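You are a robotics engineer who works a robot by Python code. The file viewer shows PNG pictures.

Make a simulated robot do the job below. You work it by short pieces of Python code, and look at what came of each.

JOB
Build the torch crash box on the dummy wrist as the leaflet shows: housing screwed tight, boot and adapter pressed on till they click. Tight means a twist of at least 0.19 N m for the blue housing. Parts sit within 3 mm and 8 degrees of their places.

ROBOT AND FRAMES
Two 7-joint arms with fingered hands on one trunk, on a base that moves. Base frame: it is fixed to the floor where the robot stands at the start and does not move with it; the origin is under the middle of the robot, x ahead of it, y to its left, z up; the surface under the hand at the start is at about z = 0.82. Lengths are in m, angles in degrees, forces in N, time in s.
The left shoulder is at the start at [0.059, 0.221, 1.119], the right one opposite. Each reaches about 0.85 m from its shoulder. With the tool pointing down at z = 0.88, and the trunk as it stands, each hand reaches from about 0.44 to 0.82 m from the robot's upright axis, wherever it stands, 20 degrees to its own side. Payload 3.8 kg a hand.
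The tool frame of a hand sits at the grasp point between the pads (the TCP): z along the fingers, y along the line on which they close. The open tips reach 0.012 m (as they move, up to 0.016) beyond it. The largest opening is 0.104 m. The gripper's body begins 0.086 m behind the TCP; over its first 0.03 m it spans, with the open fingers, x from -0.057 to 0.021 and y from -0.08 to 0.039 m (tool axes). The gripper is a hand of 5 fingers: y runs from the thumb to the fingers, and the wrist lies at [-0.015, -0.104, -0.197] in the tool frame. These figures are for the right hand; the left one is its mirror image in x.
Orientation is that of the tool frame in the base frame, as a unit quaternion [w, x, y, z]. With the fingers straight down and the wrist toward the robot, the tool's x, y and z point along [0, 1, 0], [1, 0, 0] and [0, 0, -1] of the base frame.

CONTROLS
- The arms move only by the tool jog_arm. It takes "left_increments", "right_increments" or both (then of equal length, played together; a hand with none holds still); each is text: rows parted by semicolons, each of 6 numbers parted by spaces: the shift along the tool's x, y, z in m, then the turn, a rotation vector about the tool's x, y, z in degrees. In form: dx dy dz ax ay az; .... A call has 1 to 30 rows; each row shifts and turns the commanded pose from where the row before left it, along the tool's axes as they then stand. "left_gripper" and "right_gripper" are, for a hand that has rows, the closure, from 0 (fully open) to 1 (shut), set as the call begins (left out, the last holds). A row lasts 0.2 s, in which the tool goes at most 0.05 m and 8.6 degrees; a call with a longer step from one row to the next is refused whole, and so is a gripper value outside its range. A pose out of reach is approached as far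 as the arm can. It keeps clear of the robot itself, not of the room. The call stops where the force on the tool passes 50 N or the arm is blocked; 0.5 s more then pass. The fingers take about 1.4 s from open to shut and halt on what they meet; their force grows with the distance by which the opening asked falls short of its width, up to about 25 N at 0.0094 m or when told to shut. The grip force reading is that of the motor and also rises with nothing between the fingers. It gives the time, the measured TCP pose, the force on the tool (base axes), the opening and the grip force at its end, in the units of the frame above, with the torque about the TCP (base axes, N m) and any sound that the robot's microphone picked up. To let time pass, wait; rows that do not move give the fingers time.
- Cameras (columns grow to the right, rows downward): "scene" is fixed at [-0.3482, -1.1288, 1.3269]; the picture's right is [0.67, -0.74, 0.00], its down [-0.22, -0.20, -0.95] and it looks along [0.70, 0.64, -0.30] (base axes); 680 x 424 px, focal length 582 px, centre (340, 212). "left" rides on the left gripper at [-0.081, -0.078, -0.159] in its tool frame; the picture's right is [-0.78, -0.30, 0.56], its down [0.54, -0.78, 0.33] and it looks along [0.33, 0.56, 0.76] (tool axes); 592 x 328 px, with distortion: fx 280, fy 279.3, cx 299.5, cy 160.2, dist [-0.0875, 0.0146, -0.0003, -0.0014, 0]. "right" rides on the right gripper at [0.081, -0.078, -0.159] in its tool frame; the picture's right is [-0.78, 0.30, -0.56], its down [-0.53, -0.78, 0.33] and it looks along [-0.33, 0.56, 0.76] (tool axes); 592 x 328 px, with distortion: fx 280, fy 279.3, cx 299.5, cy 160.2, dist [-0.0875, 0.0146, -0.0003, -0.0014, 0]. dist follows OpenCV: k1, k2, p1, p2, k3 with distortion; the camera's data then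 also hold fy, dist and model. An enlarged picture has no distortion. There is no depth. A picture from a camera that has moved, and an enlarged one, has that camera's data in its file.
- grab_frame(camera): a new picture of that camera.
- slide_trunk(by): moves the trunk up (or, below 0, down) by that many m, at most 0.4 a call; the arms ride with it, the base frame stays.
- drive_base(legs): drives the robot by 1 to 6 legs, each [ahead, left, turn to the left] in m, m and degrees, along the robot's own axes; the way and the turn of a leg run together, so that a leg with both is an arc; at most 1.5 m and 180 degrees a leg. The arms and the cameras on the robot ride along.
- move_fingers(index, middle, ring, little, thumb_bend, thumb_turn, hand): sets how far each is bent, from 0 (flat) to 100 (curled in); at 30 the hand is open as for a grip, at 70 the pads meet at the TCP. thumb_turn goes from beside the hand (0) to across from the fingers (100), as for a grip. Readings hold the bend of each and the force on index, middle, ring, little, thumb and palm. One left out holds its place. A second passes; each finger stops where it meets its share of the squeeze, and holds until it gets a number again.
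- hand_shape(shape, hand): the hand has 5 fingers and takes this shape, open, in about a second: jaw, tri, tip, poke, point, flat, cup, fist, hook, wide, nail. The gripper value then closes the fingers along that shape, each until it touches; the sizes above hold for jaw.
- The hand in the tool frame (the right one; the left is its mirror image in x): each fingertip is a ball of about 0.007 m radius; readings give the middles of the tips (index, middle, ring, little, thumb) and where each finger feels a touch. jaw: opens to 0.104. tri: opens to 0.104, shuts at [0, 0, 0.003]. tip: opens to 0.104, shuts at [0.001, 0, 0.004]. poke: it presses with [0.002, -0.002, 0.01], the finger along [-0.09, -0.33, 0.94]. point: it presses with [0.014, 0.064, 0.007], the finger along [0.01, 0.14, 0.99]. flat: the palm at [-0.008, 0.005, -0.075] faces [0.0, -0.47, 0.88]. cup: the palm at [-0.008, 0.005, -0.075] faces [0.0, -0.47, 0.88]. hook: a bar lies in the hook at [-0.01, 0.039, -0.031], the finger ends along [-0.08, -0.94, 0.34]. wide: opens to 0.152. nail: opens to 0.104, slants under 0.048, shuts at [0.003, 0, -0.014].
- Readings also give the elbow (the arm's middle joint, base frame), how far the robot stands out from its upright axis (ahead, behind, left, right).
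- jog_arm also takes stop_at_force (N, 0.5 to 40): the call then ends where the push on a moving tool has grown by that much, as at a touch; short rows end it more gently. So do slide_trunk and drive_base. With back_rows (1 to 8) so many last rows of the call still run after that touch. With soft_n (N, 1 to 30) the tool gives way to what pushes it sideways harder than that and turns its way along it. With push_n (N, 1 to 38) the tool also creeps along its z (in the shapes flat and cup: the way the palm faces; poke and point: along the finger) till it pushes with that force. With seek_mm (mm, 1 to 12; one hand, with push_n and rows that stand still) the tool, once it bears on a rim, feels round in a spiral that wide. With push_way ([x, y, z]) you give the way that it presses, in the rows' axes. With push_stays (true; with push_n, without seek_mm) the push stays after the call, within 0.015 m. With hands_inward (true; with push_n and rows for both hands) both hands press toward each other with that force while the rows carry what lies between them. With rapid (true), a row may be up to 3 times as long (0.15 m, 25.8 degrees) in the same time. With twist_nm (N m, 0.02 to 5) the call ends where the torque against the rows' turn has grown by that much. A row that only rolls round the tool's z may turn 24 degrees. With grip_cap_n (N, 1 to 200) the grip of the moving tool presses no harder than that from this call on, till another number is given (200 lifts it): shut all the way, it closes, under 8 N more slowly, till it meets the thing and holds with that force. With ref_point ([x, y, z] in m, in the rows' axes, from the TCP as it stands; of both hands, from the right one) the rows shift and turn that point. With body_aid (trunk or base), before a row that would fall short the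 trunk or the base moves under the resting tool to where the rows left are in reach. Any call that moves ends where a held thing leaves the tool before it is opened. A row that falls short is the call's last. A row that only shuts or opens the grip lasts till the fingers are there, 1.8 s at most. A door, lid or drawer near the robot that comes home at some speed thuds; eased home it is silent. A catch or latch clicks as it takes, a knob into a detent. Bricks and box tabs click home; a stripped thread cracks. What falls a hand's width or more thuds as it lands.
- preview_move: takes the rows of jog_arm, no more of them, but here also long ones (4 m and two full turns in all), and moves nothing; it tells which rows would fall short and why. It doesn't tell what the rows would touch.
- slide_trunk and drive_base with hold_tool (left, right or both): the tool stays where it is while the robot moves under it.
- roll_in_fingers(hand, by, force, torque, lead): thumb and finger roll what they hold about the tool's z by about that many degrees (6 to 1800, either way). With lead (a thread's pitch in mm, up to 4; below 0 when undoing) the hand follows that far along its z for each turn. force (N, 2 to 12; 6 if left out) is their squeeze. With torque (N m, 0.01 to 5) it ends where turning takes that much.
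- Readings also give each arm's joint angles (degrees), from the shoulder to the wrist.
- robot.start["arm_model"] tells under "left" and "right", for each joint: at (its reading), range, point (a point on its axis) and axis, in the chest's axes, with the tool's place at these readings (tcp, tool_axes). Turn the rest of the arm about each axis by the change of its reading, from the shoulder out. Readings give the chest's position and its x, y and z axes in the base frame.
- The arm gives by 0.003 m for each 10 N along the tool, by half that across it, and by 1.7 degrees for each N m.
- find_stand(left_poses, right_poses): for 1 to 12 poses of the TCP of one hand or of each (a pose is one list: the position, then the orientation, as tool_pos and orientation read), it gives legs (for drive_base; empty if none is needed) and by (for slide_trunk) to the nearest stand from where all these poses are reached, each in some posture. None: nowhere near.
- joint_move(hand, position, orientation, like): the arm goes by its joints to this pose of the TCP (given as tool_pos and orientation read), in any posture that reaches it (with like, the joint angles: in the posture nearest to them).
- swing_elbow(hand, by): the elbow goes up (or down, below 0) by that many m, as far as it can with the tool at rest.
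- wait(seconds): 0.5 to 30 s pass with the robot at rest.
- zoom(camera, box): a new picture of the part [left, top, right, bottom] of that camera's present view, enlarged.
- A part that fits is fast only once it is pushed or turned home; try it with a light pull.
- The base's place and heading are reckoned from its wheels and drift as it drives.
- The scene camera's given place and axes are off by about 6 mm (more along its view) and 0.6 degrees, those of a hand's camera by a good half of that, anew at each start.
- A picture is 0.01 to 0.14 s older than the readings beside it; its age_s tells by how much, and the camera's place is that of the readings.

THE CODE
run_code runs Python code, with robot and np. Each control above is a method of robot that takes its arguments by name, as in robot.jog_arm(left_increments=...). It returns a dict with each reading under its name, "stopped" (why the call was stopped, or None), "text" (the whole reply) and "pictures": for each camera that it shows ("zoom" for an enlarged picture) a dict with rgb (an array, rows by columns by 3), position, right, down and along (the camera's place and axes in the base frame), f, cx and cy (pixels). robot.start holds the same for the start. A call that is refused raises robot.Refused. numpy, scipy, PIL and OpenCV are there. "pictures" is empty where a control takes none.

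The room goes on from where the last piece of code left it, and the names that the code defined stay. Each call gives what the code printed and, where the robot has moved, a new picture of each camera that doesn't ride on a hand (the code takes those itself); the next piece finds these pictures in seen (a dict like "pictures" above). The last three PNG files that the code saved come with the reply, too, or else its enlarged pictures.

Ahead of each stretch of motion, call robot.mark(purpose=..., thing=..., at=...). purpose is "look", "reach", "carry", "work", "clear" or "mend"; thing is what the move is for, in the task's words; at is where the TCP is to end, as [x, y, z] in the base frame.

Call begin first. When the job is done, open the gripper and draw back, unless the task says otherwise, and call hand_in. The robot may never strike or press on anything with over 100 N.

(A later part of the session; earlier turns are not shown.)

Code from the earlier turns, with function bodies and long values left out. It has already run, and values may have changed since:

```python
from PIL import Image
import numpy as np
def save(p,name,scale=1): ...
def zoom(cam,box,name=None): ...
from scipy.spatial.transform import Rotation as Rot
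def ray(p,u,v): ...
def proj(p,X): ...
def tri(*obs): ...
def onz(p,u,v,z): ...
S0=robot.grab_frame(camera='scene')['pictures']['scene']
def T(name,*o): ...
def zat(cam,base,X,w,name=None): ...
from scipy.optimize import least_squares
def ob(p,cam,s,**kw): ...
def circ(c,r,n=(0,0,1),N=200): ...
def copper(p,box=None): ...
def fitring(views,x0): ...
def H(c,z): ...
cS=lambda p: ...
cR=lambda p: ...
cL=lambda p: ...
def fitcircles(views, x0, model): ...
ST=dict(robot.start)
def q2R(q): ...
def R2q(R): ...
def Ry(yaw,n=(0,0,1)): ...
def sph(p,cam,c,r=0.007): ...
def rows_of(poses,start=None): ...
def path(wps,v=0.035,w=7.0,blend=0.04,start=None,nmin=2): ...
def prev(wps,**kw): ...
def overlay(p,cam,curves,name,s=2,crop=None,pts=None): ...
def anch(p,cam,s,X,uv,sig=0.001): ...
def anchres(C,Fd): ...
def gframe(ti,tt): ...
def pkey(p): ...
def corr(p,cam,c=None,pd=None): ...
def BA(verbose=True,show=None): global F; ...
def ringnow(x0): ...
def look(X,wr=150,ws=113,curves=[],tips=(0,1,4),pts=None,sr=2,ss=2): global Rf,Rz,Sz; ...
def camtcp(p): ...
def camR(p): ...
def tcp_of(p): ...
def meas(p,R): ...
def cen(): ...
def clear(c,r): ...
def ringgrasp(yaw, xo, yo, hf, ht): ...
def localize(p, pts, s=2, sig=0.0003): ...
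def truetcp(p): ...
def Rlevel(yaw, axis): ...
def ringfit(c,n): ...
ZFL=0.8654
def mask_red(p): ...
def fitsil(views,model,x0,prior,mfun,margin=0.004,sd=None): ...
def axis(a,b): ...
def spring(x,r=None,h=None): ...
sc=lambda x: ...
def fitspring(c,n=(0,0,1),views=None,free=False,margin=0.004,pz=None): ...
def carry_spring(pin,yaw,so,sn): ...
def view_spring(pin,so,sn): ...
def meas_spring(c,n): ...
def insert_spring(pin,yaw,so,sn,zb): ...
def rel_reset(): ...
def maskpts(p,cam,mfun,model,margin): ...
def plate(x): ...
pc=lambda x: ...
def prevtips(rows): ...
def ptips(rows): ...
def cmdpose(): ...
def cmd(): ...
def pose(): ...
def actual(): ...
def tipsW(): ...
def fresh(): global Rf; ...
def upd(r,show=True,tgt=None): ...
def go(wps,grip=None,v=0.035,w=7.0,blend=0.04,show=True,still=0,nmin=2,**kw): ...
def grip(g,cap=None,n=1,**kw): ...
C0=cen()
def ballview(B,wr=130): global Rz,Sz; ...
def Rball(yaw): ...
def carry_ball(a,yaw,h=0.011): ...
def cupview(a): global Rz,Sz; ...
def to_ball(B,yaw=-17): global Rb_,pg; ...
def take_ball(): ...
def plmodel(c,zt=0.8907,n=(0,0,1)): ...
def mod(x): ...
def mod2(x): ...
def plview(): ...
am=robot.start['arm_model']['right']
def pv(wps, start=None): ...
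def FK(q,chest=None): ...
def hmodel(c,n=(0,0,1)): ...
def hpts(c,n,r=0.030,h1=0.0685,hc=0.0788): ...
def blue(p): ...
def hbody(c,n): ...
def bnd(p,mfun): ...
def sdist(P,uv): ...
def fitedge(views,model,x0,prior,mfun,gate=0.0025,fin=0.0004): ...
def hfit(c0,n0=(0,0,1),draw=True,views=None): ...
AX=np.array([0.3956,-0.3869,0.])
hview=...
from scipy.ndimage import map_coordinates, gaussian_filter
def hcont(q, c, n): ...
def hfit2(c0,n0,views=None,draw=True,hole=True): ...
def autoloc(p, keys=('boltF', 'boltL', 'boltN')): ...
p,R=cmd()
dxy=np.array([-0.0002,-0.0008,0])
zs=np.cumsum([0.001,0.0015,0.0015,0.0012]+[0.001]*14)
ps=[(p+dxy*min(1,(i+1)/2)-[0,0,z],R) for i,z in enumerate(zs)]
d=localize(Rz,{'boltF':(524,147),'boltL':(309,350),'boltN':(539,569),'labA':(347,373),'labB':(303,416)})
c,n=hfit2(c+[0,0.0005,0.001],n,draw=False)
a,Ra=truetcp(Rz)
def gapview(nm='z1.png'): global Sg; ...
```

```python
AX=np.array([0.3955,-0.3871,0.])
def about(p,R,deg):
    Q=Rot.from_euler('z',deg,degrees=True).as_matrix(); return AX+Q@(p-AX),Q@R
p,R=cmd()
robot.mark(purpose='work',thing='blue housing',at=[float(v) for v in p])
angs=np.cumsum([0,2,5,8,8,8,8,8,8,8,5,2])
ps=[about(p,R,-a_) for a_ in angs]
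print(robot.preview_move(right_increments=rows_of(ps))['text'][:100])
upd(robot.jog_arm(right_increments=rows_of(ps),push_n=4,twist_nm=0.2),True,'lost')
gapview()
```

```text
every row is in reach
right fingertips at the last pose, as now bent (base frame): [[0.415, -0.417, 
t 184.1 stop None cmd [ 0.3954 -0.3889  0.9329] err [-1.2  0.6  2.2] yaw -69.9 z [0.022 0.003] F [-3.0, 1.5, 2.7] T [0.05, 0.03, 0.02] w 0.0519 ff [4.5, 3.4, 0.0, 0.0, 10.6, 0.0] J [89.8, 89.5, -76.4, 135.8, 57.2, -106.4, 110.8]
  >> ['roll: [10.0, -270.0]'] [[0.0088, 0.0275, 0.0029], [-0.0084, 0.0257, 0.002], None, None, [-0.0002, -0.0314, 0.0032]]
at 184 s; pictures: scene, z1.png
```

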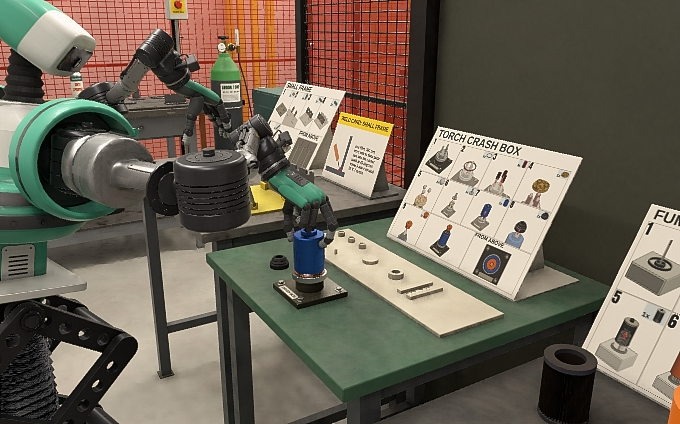

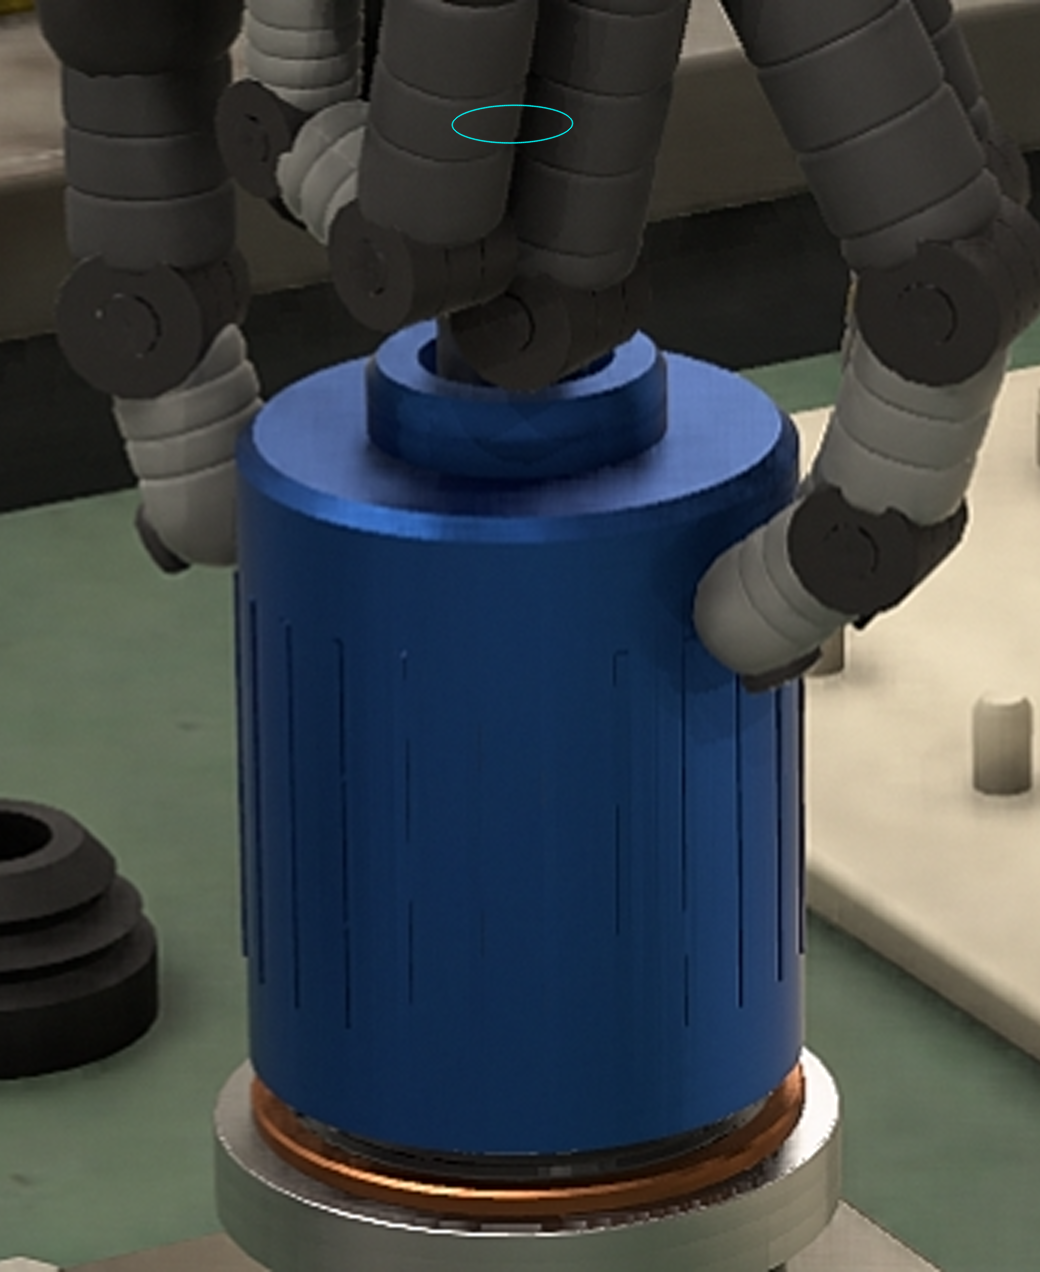

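```python
def rollrows(tot,mx=18.):
    n=int(np.ceil(abs(tot)/mx))+1; w=np.ones(n); w[0]=0.45; w[-1]=0.35; w[-2]=0.8
    while (w/w.sum()*abs(tot)).max()>mx: 
        n+=1; w=np.ones(n); w[0]=0.45; w[-1]=0.35; w[-2]=0.8
    return ['0 0 0 0 0 %.4f'%v for v in w/w.sum()*tot]
def yawof(R): return np.degrees(np.arctan2(R[1,1],R[0,1]))
def windback(y1,z,g=0.26,mx=18.,dry=False,off=np.array([0,0.0,0])):
    p,R=cmd(); y0=yawof(R); q=np.array([AX[0],AX[1],z])
    rows=['0 0 0 0 0 0',rows_of([(q,Ry(y0+6))])]+rollrows(-(y1-y0-6),mx)
    if dry: return rows
    upd(robot.jog_arm(right_increments='; '.join(rows),right_gripper=g),True,(q,Ry(y1)))
for y1 in (110,140,170):
    rows=windback(y1,0.9345,dry=True); r=robot.preview_move(right_increments='; '.join(rows)); print(y1,len(rows),r['text'][:200])
# own check of joint angles along the stroke
def ikn(p,R,q0):
    lo=np.array([r[0] for r in am['range']])+2; hi=np.array([r[1] for r in am['range']])-2; q0=np.clip(q0,lo+.1,hi-.1)
    def res(q):
        T=FK(q); return np.concatenate([(T[:3,3]-p)*1000,np.degrees(Rot.from_matrix(T[:3,:3].T@R).as_rotvec())*3,(q-q0)*0.02])
    s=least_squares(res,q0,bounds=(lo,hi)); return s.x,np.abs(s.fun[:6]).max()
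q=np.array(ST['right_joint angles'])
for y in range(-70,181,10):
    q,e=ikn(np.array([AX[0],AX[1],0.9345]),Ry(y),q)
    if y%20==0: print(y,np.round(q),round(e,2))
```

```text
110 14 every row is in reach
right fingertips at the last pose, as now bent (base frame): [[0.376, -0.359, 0.932], [0.393, -0.355, 0.932], [0.421, -0.383, 1.0], [0.432, -0.379, 1.005], [0.409, -0.421, 0.932]
140 15 every row is in reach
right fingertips at the last pose, as now bent (base frame): [[0.364, -0.373, 0.932], [0.378, -0.36, 0.932], [0.415, -0.371, 1.0], [0.423, -0.362, 1.005], [0.424, -0.409, 0.932]]
170 17 every row is in reach
right fingertips at the last pose, as now bent (base frame): [[0.361, -0.39, 0.932], [0.367, -0.373, 0.932], [0.405, -0.363, 1.0], [0.407, -0.351, 1.005], [0.431, -0.392, 0.932]]
-60 [  90.   92.  -76.  137.   56. -100.  101.] 0.0
-40 [ 90. 102. -77. 140.  57. -83.  81.] 0.0
-20 [ 91. 109. -78. 139.  64. -67.  57.] 0.0
0 [ 92. 112. -80. 135.  77. -56.  28.] 0.0
20 [ 95. 112. -83. 128.  95. -54.  -4.] 0.0
40 [ 98. 108. -85. 120. 111. -59. -32.] 0.0
60 [ 99. 102. -86. 112. 121. -69. -55.] 0.0
80 [ 99.  95. -87. 104. 126. -81. -73.] 0.0
100 [ 99.  88. -87.  97. 127. -92. -89.] 0.0
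120 [ 100.   81.  -87.   92.  126. -103. -104.] 0.0
140 [ 100.   76.  -87.   90.  122. -113. -118.] 0.0
160 [ 127.   69. -121.   91.  123. -113. -138.] 0.01
180 [ 136.   64. -133.   94.  120. -113. -155.] 0.0
at 184 s; pictures: scene
```

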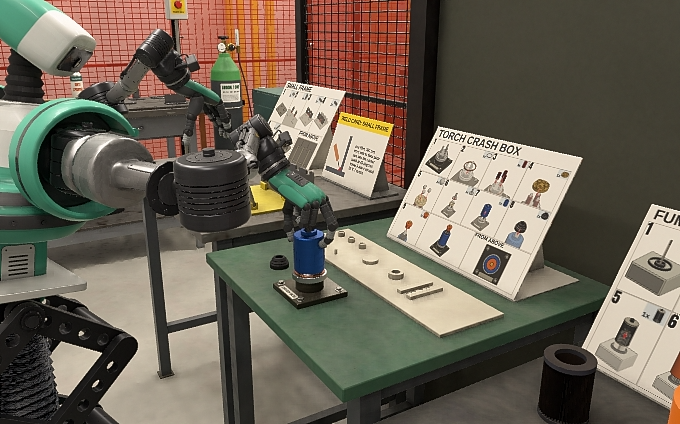

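```python
windback(120,0.9345,g=0.25,mx=16)
gapview()
print(ST['right_fingertips'])
```

```text
t 189.2 stop None cmd [ 0.3955 -0.3871  0.9345] err [-1.4  0.2  0.4] yaw 120.2 z [0.003 0.001] F [0.0, -0.8, -0.4] T [0.0, -0.02, -0.01] w 0.0765 ff [0.0, 0.0, 0.0, 0.0, 0.0, 0.0] J [93.3, 81.3, -80.1, 92.7, 125.0, -103.7, -103.3]
  >> ['roll: [200.0, -80.0]'] None
[[0.0081, 0.0454, 0.0042], [-0.0082, 0.0457, 0.0035], [-0.0248, -0.0077, -0.055], [-0.0359, -0.0082, -0.0618], [-0.0002, -0.0467, 0.0026]]
at 189 s; pictures: scene, z1.png
```

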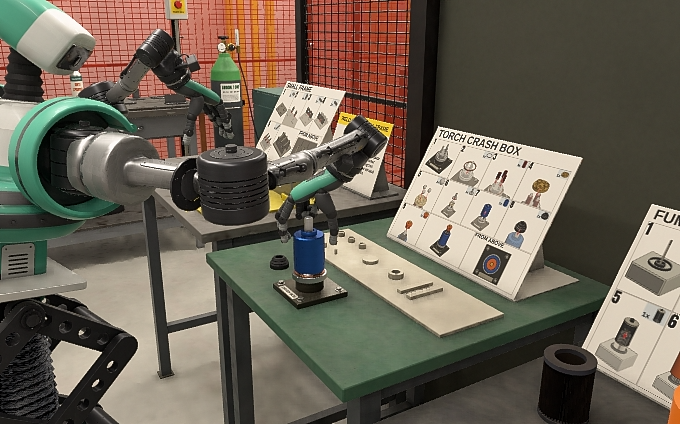

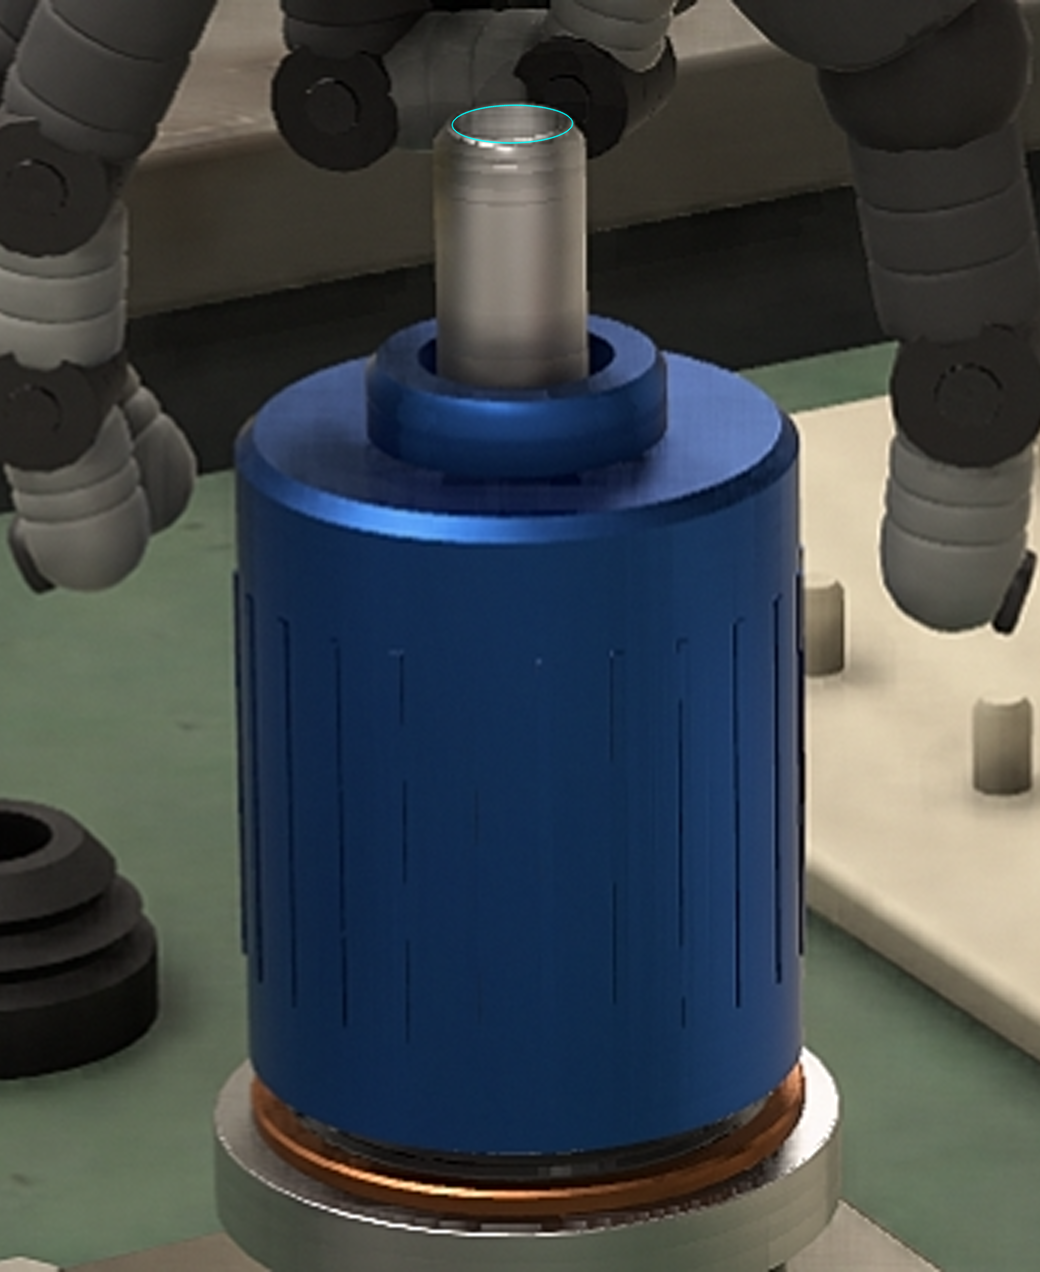

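```python
def hheight(p=None):
    p=p or Sg; q=corr(p,'scene'); a=gaussian_filter(p['rgb'].astype(float),(0.6,1.5,0)); bl=a[...,2]-a[...,0]
    v=q['position']-AX; v[2]=0; v/=np.linalg.norm(v); out=[]
    for ang in np.linspace(-25,25,11):
        e=Rot.from_euler('z',ang,degrees=True).apply(v); zs=np.arange(0.880,0.8665,-0.00005); uv=proj(q,np.array([AX+e*0.0299+[0,0,z] for z in zs]))-0.5
        pr=map_coordinates(bl,[uv[:,1],uv[:,0]],order=1); th=pr[:40].mean()*0.5; out.append(zs[np.argmax(pr<th)])
    return float(np.median(out))
print('before',hheight())
def stroke(deg,mx=15.,cap=9,tw=0.2,push=4):
    rows=['0 0 0 0 0 0']+rollrows(deg,mx)
    r=upd(robot.jog_arm(right_increments='; '.join(rows),right_gripper=1.0,grip_cap_n=cap,push_n=push,twist_nm=tw),True,'lost'); gapview(); print('housing bottom',hheight()); return r
r=stroke(180)
```

```text
before 0.8731000000000008
t 194.1 stop None cmd [ 0.3953 -0.3873  0.9314] err [0.9 1.2 2.4] yaw -60.2 z [0.006 0.001] F [1.8, 1.0, 4.4] T [0.02, 0.01, 0.08] w 0.0526 ff [4.4, 4.4, 0.1, 0.1, 9.2, 0.0] J [72.8, 92.8, -60.5, 137.2, 56.4, -99.2, 101.9]
  >> ['roll: [20.0, -200.0]'] [[0.0077, 0.0278, 0.0039], [-0.0076, 0.0295, 0.0043], None, None, [-0.0001, -0.03, 0.0026]]
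housing bottom 0.8723500000000008
at 194 s; pictures: scene, z1.png
```

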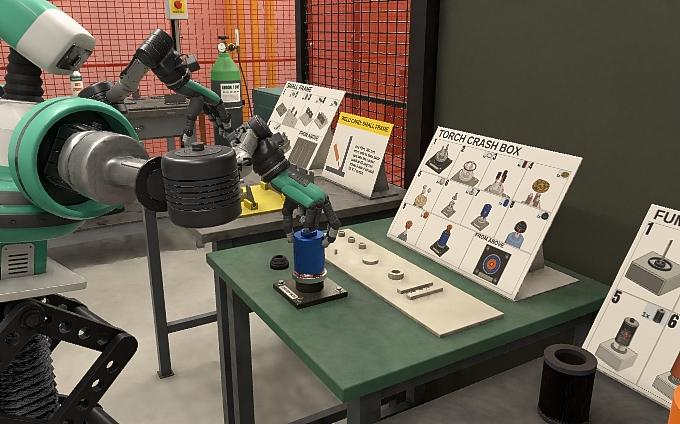

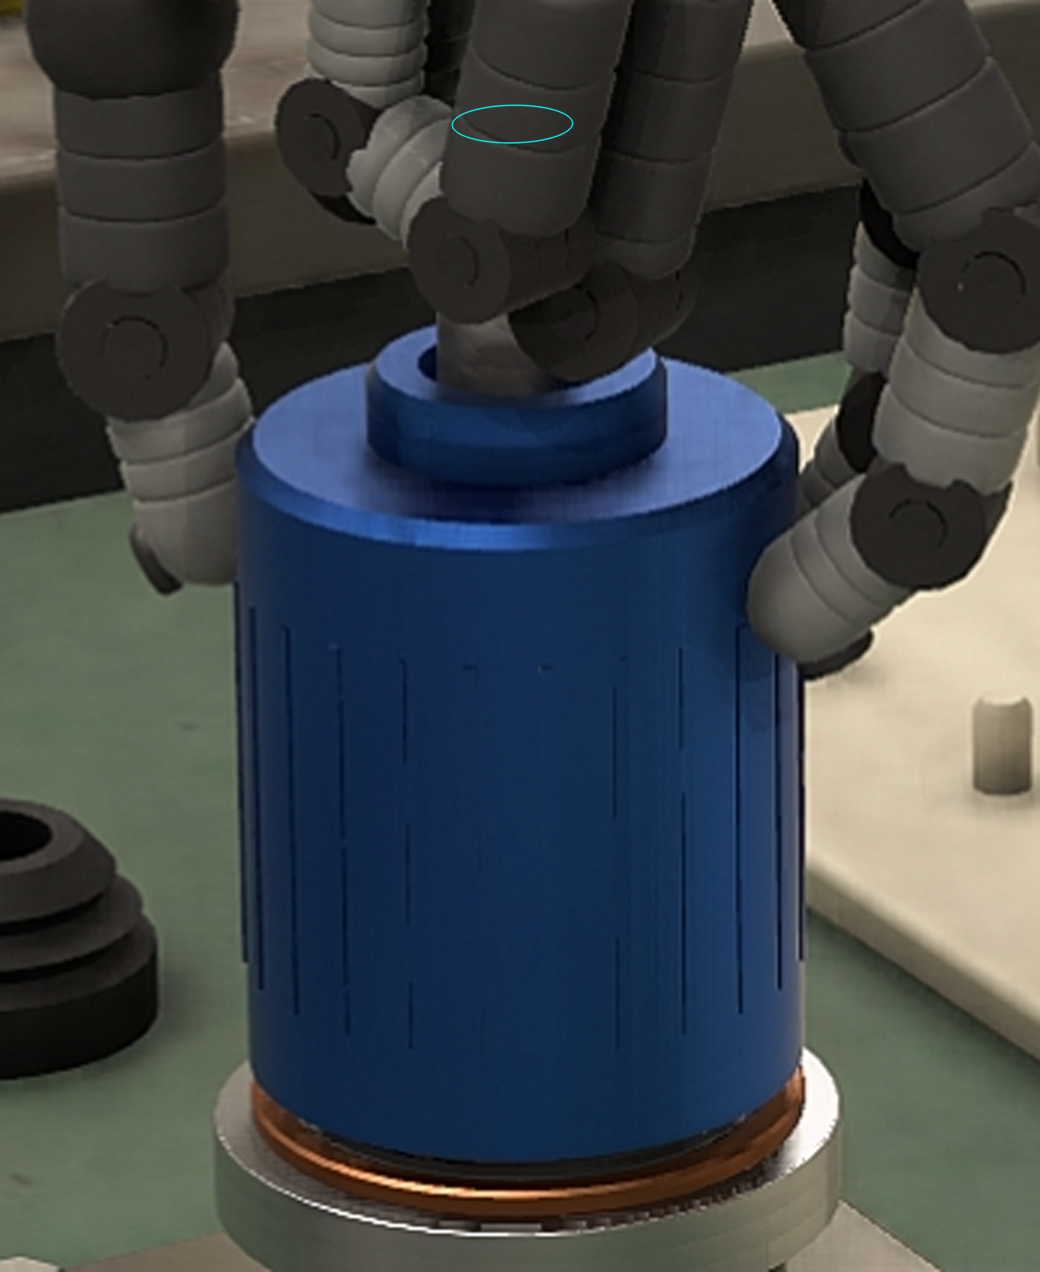

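```python
print(ST['right_elbow'])
for i in range(2):
    hb=hheight()
    windback(120,hb+0.0615,g=0.27,mx=20)
    if ST.get('stopped'): break
    r=stroke(180,mx=16); print('elbow',ST['right_elbow'])
    if r['stopped'] or hb-hheight()<0.0005: break
```

```text
[0.0781, -0.5142, 1.1235]
t 197.9 stop None cmd [ 0.3955 -0.3871  0.9339] err [-1.9 -0.7  2.5] yaw 120.2 z [0.002 0.009] F [0.3, 0.1, 0.0] T [0.0, -0.02, 0.0] w 0.0773 ff [0.0, 0.1, 0.0, 0.0, 0.0, 0.1] J [82.3, 80.7, -68.3, 92.3, 123.9, -104.9, -103.0]
  >> ['roll: [200.0, -20.0]'] None
t 202.7 stop None cmd [ 0.3954 -0.3876  0.931 ] err [1.7 0.6 3.3] yaw -59.8 z [ 0.007 -0.006] F [0.3, 1.2, 4.6] T [0.04, -0.01, 0.08] w 0.0522 ff [4.0, 4.4, 0.1, 0.1, 8.7, 0.1] J [56.8, 93.3, -45.6, 137.2, 56.1, -98.0, 102.2]
  >> ['roll: [20.0, -200.0]'] [[0.0079, 0.0268, 0.0043], [-0.0081, 0.0277, 0.0037], None, None, [0.0004, -0.0305, 0.0019]]
housing bottom 0.8716500000000009
elbow [0.0759, -0.5126, 1.1335]
t 206.8 stop None cmd [ 0.3955 -0.3871  0.9332] err [-0.8 -0.3  1.2] yaw 120.2 z [0.003 0.004] F [0.1, -0.7, 0.0] T [-0.01, -0.01, 0.02] w 0.0784 ff [0.0, 0.0, 0.0, 0.0, 0.0, 0.1] J [72.1, 79.6, -56.5, 92.4, 121.8, -106.3, -101.7]
  >> ['roll: [190.0, -80.0]'] None
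t 211.9 stop None cmd [ 0.3963 -0.3872  0.9294] err [ 0.8 -0.2  2.4] yaw -59.9 z [ 0.008 -0.001] F [-1.0, -0.9, 4.6] T [0.01, 0.01, 0.03] w 0.0523 ff [3.5, 4.6, 0.1, 0.1, 8.2, 0.0] J [32.3, 96.6, -22.3, 137.2, 58.3, -94.9, 104.4]
  >> ['roll: [10.0, -60.0]'] [[0.0078, 0.0277, 0.0047], [-0.0088, 0.0282, 0.0038], None, None, [-0.0007, -0.0304, 0.0025]]
housing bottom 0.870950000000001
elbow [0.0778, -0.513, 1.1515]
at 212 s; pictures: scene, z1.png
```

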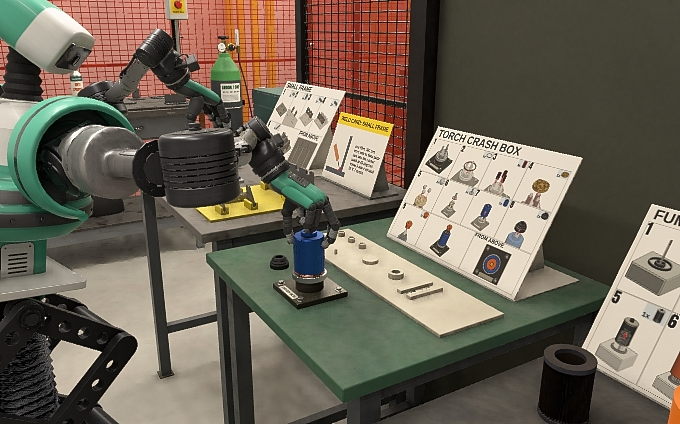

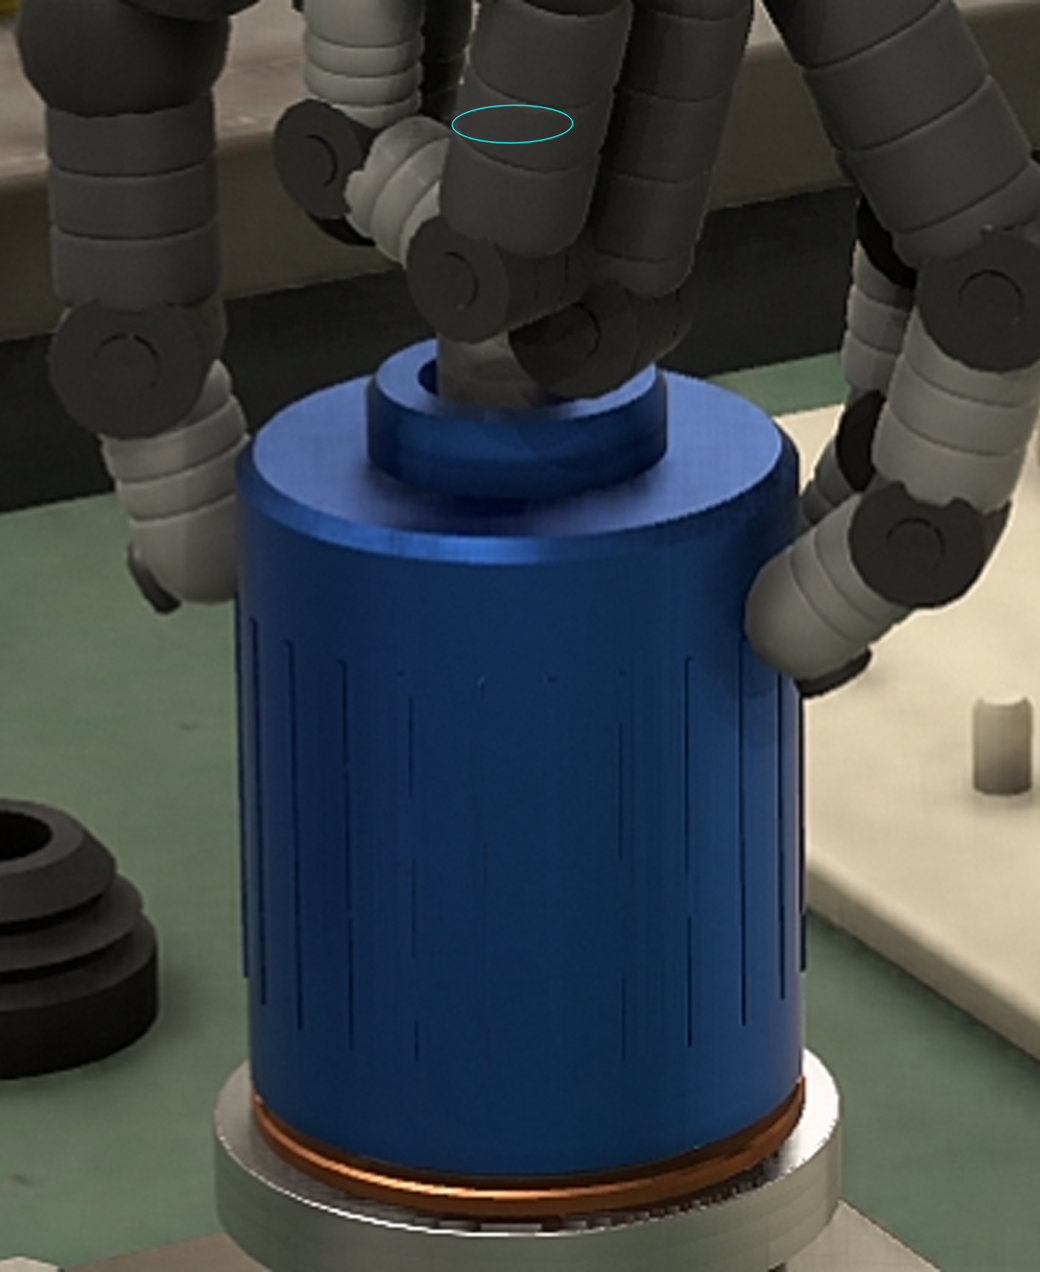

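```python
hb=hheight()
rows=windback(120,hb+0.0615,dry=True,mx=20); r=robot.preview_move(right_increments='; '.join(rows)); print(r['text'][:600])
r=robot.preview_move(right_increments='; '.join(rows+rollrows(180,16))); print(r['text'][:600])
Sq=zat('scene',cS(S0),np.array([C0[0],C0[1],0.868]),60); overlay(Sq,'scene',[circ(AX+[0,0,0.8679],0.029),circ(AX+[0,0,ZFL],0.0336)],'z1.png')
```

```text
every row is in reach
right fingertips at the last pose, as now bent (base frame): [[0.371, -0.363, 0.928], [0.387, -0.354, 0.928], [0.419, -0.378, 0.998], [0.431, -0.374, 1.003], [0.413, -0.417, 0.929]]
every row is in reach
right fingertips at the last pose, as now bent (base frame): [[0.42, -0.411, 0.928], [0.404, -0.42, 0.928], [0.372, -0.396, 0.998], [0.36, -0.4, 1.003], [0.378, -0.357, 0.929]]
at 212 s; pictures: scene, z1.png
```

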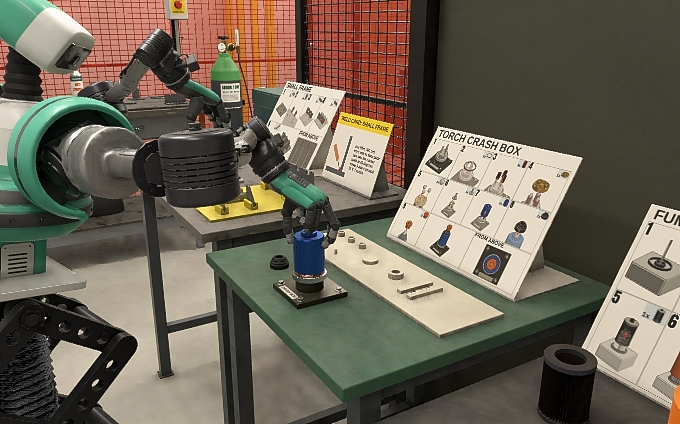

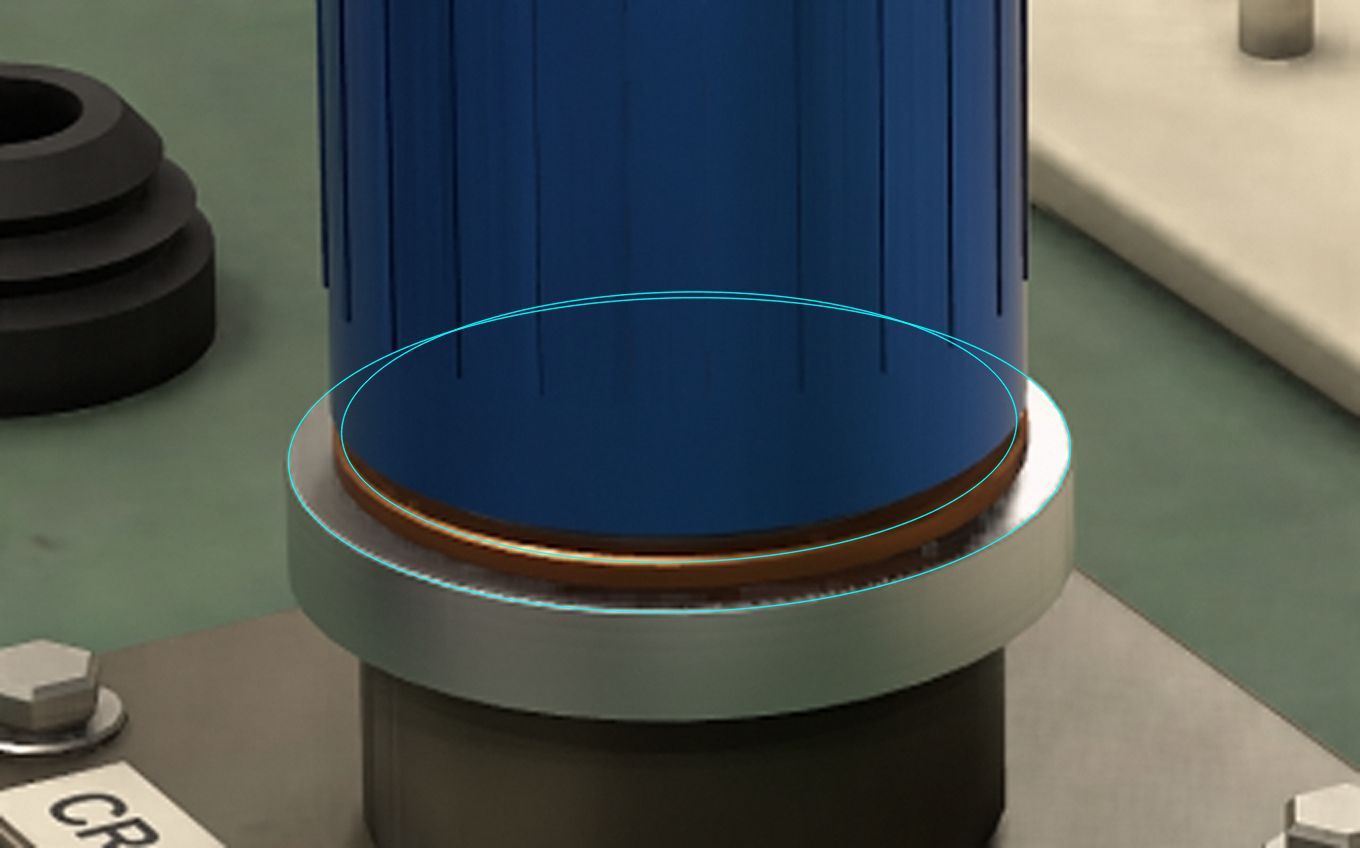

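```python
grip(0.27)
upd(robot.swing_elbow(hand='right',by=-0.035),True,'lost'); print(ST['right_elbow'])
def windback2(y1,z,mx=20.):
    p,R=cmd(); y0=yawof(R); q=np.array([AX[0],AX[1],z])
    rows=[rows_of([(q,Ry(y0+6))])]+rollrows(-(y1-y0-6),mx)
    upd(robot.jog_arm(right_increments='; '.join(rows)),True,(q,Ry(y1)))
hb=hheight(); p,R=actual()
if np.linalg.norm((p-AX)[:2])<0.004:
    windback2(120,hb+0.0615)
    if not ST.get('stopped'):
        r=stroke(180,mx=16); print('elbow',ST['right_elbow'])
```

```text
t 214.5 stop None cmd [ 0.3963 -0.3872  0.9294] err [ 0.9 -0.3  2.3] yaw -59.9 z [ 0.007 -0.001] F [0.3, 0.4, 0.8] T [-0.01, 0.01, -0.02] w 0.0757 ff [0.0, 0.0, 0.1, 0.0, 0.0, 0.0] J [32.4, 96.8, -22.4, 137.3, 58.4, -94.9, 104.5]
  >> ['roll: [10.0, -200.0]'] None
  tips [[0.0089, 0.0455, 0.0038], [-0.0092, 0.045, 0.0033], [0.0004, -0.0464, 0.003]]
t 216.5 stop None cmd [ 0.3963 -0.3872  0.9294] err [ 0.6 -0.7  2.1] yaw -60.0 z [ 0.002 -0.003] F [0.0, 0.7, 0.1] T [-0.02, -0.03, 0.0] w 0.0757 ff [0.0, 0.0, 0.0, 0.0, 0.0, 0.0] J [77.8, 92.6, -65.4, 137.2, 56.2, -99.6, 101.5]
[0.0797, -0.515, 1.1259]
t 219.4 stop None cmd [ 0.3955 -0.3871  0.9325] err [-1.  -1.1  1.1] yaw 120.0 z [0.    0.002] F [0.4, 0.7, 0.9] T [0.0, 0.01, 0.01] w 0.0758 ff [0.1, 0.0, 0.1, 0.1, 0.0, 0.0] J [85.3, 80.9, -71.4, 92.6, 123.9, -104.5, -102.7]
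  >> ['roll: [200.0, -80.0]'] None
t 224.0 stop None cmd [ 0.3954 -0.3874  0.9295] err [1.3 1.6 2.2] yaw -59.8 z [0.005 0.   ] F [1.2, 1.5, 3.9] T [-0.01, -0.02, 0.04] w 0.0527 ff [4.2, 4.8, 0.1, 0.0, 9.2, 0.0] J [61.5, 93.5, -49.8, 137.3, 56.6, -98.1, 102.0]
  >> ['roll: [20.0, -200.0]'] [[0.0066, 0.028, 0.004], [-0.0084, 0.0293, 0.0042], None, None, [-0.0003, -0.0294, 0.0023]]
housing bottom 0.8703500000000011
elbow [0.0756, -0.5171, 1.1274]
at 224 s; pictures: scene, z1.png
```

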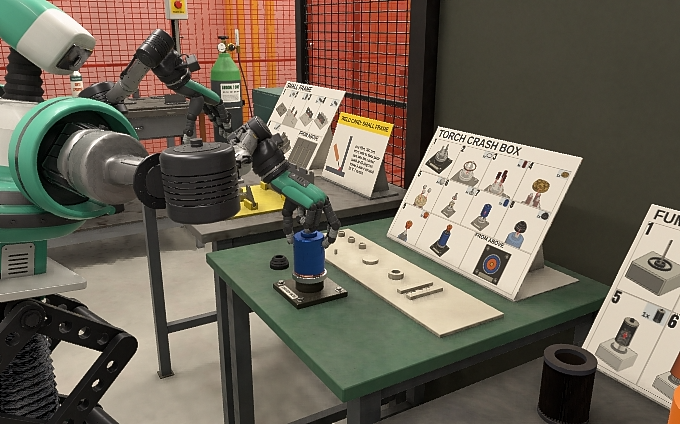

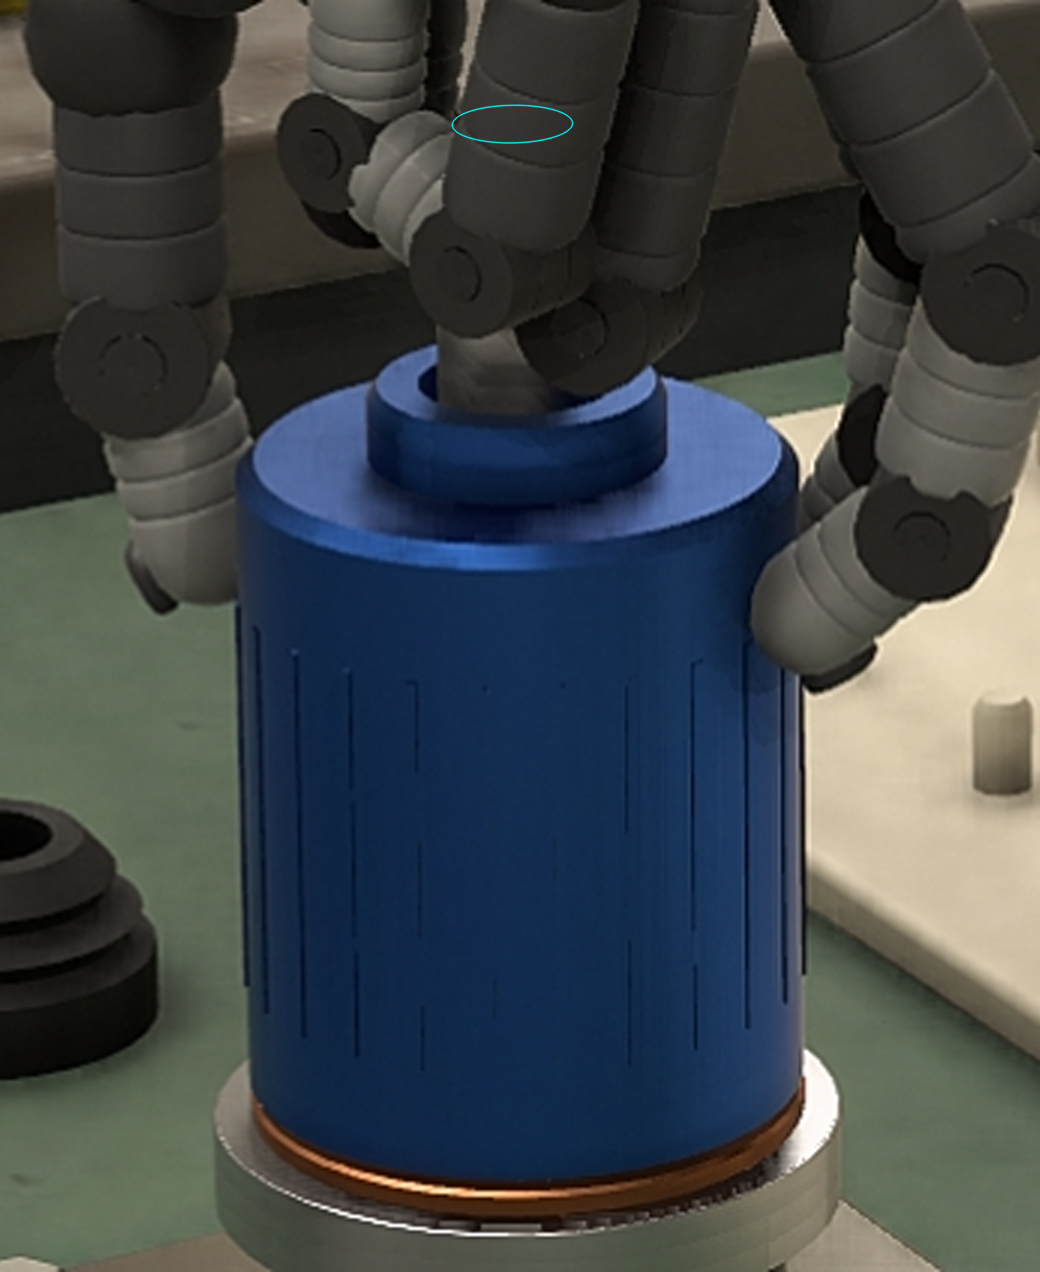

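```python
hb=hheight()
windback(120,hb+0.0615,g=0.27,mx=20)
if not ST.get('stopped'):
    r=stroke(180,mx=12,tw=0.18); print('elbow',ST['right_elbow'])
Sq=zat('scene',cS(S0),np.array([C0[0],C0[1],0.868]),60); overlay(Sq,'scene',[],'z2.png')
```

```text
t 227.9 stop None cmd [ 0.3955 -0.3871  0.9319] err [-0.1 -0.9  0.4] yaw 119.9 z [0.001 0.006] F [-0.8, -0.2, -0.5] T [-0.03, -0.02, -0.01] w 0.0774 ff [0.1, 0.1, 0.0, 0.0, 0.0, 0.1] J [74.3, 80.1, -59.3, 92.4, 122.4, -105.7, -102.0]
  >> ['roll: [200.0, -20.0]'] None
t 233.8 stop None cmd [ 0.3954 -0.3876  0.9268] err [1.3 1.7 2.6] yaw -59.9 z [0.005 0.003] F [1.8, 1.0, 4.5] T [0.01, -0.05, 0.03] w 0.0528 ff [4.0, 4.5, 0.1, 0.1, 8.6, 0.0] J [40.7, 95.0, -30.3, 137.3, 57.4, -96.2, 103.5]
  >> ['roll: [10.0, -200.0]'] [[0.0067, 0.0288, 0.0046], [-0.0081, 0.0287, 0.0034], None, None, [-0.0012, -0.0297, 0.0033]]
housing bottom 0.8696500000000011
elbow [0.0762, -0.5135, 1.143]
at 234 s; pictures: scene, z1.png, z2.png
```

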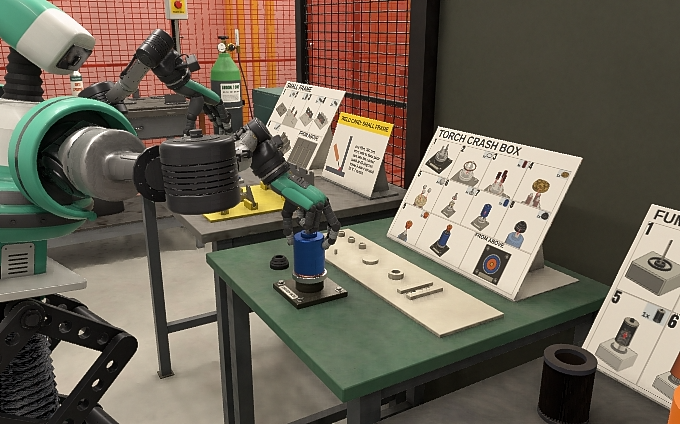

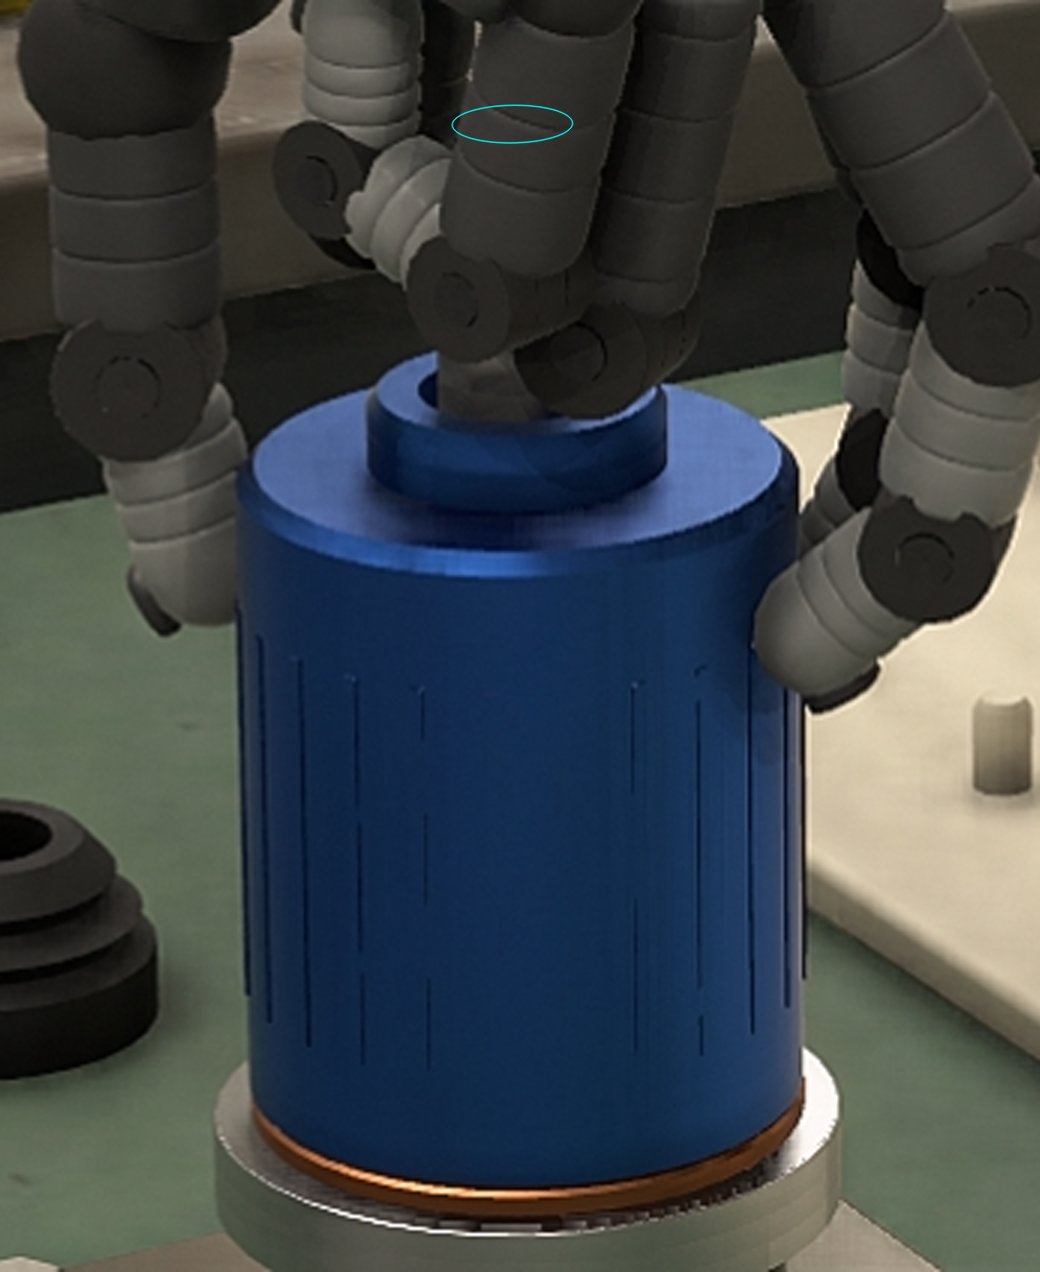

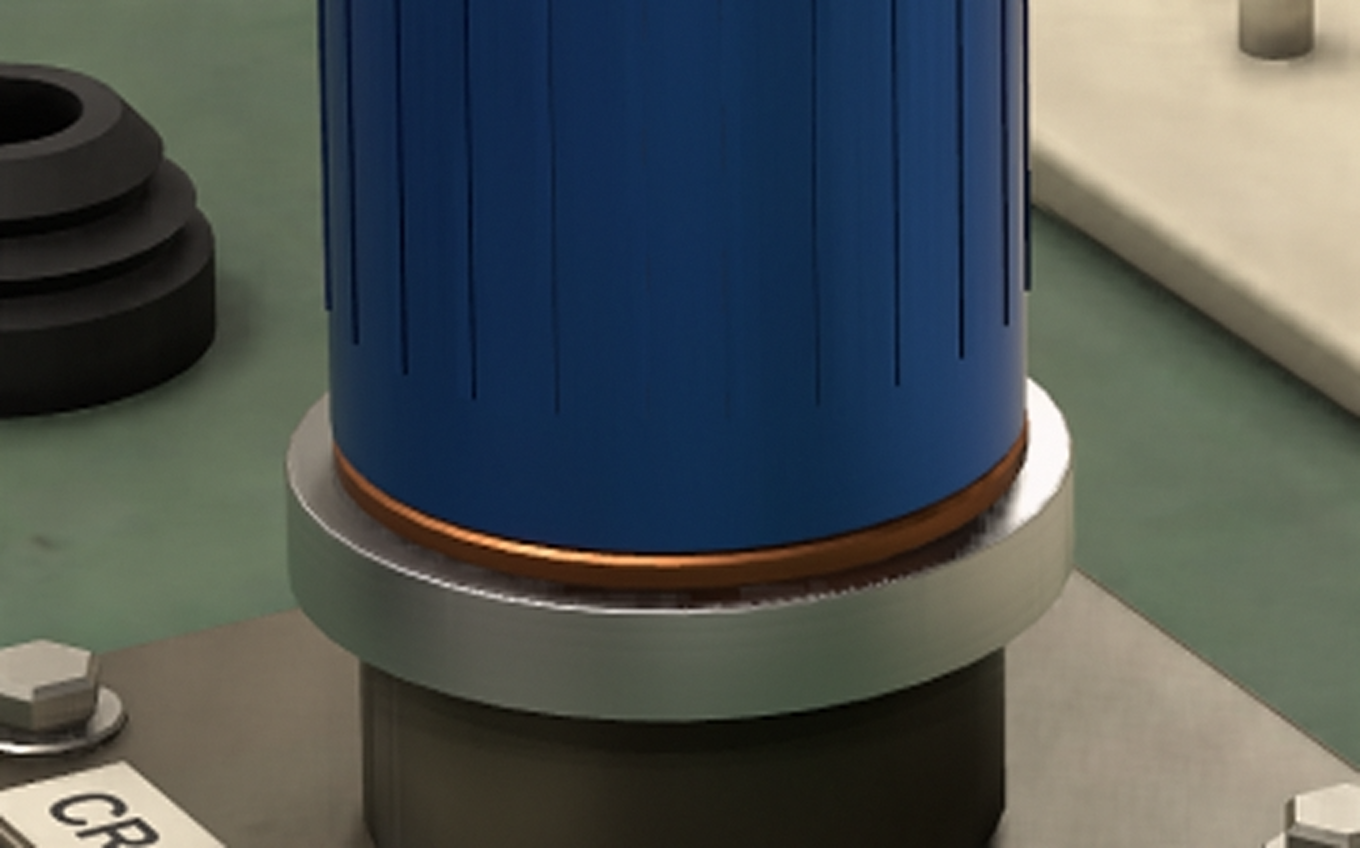

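```python
hb=hheight()
rows=windback(120,hb+0.0615,dry=True,mx=20); t=robot.preview_move(right_increments='; '.join(rows+rollrows(180,16)))['text']; print(t[:40])
if t.startswith('every'):
    windback(120,hb+0.0615,g=0.27,mx=20)
    if not ST.get('stopped'):
        r=stroke(180,mx=10,tw=0.18,cap=10); print('elbow',ST['right_elbow'])
Sq=zat('scene',cS(S0),np.array([C0[0],C0[1],0.868]),60); overlay(Sq,'scene',[],'z2.png')
```

```text
every row is in reach
right fingertips a
t 237.9 stop None cmd [ 0.3955 -0.3871  0.9312] err [-0.8 -0.1  2.2] yaw 120.1 z [0.004 0.008] F [0.3, 0.1, -0.1] T [-0.03, -0.02, 0.02] w 0.0763 ff [0.0, 0.0, 0.0, 0.1, 0.0, 0.1] J [67.4, 79.3, -51.1, 92.6, 121.3, -106.9, -101.5]
  >> ['roll: [270.0, -20.0]'] None
t 242.7 stop stopped in row 15 (right hand): the torque grew by the amount asked; the commanded pose is now the measured one cmd [ 0.3955 -0.386   0.9284] err [ 0.4 -1.7  1.4] yaw 11.8 z [0.004 0.004] F [1.4, -0.5, 3.5] T [-0.01, 0.05, -0.01] w 0.052 ff [5.3, 6.1, 0.0, 0.0, 8.9, 0.0] J [42.5, 124.8, -46.2, 131.4, 103.9, -28.5, 5.9]
  >> ['roll: [0.0, -130.0]', 'stopped in row 15 (right hand): the torque grew by the amount asked; the commanded pose is now the measured one'] [[0.0075, 0.0286, 0.0035], [-0.0066, 0.0284, 0.0038], None, None, [0.0021, -0.0295, 0.0029]]
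housing bottom 0.8696000000000011
elbow [0.001, -0.4741, 1.2538]
at 243 s; pictures: scene, z1.png, z2.png
```

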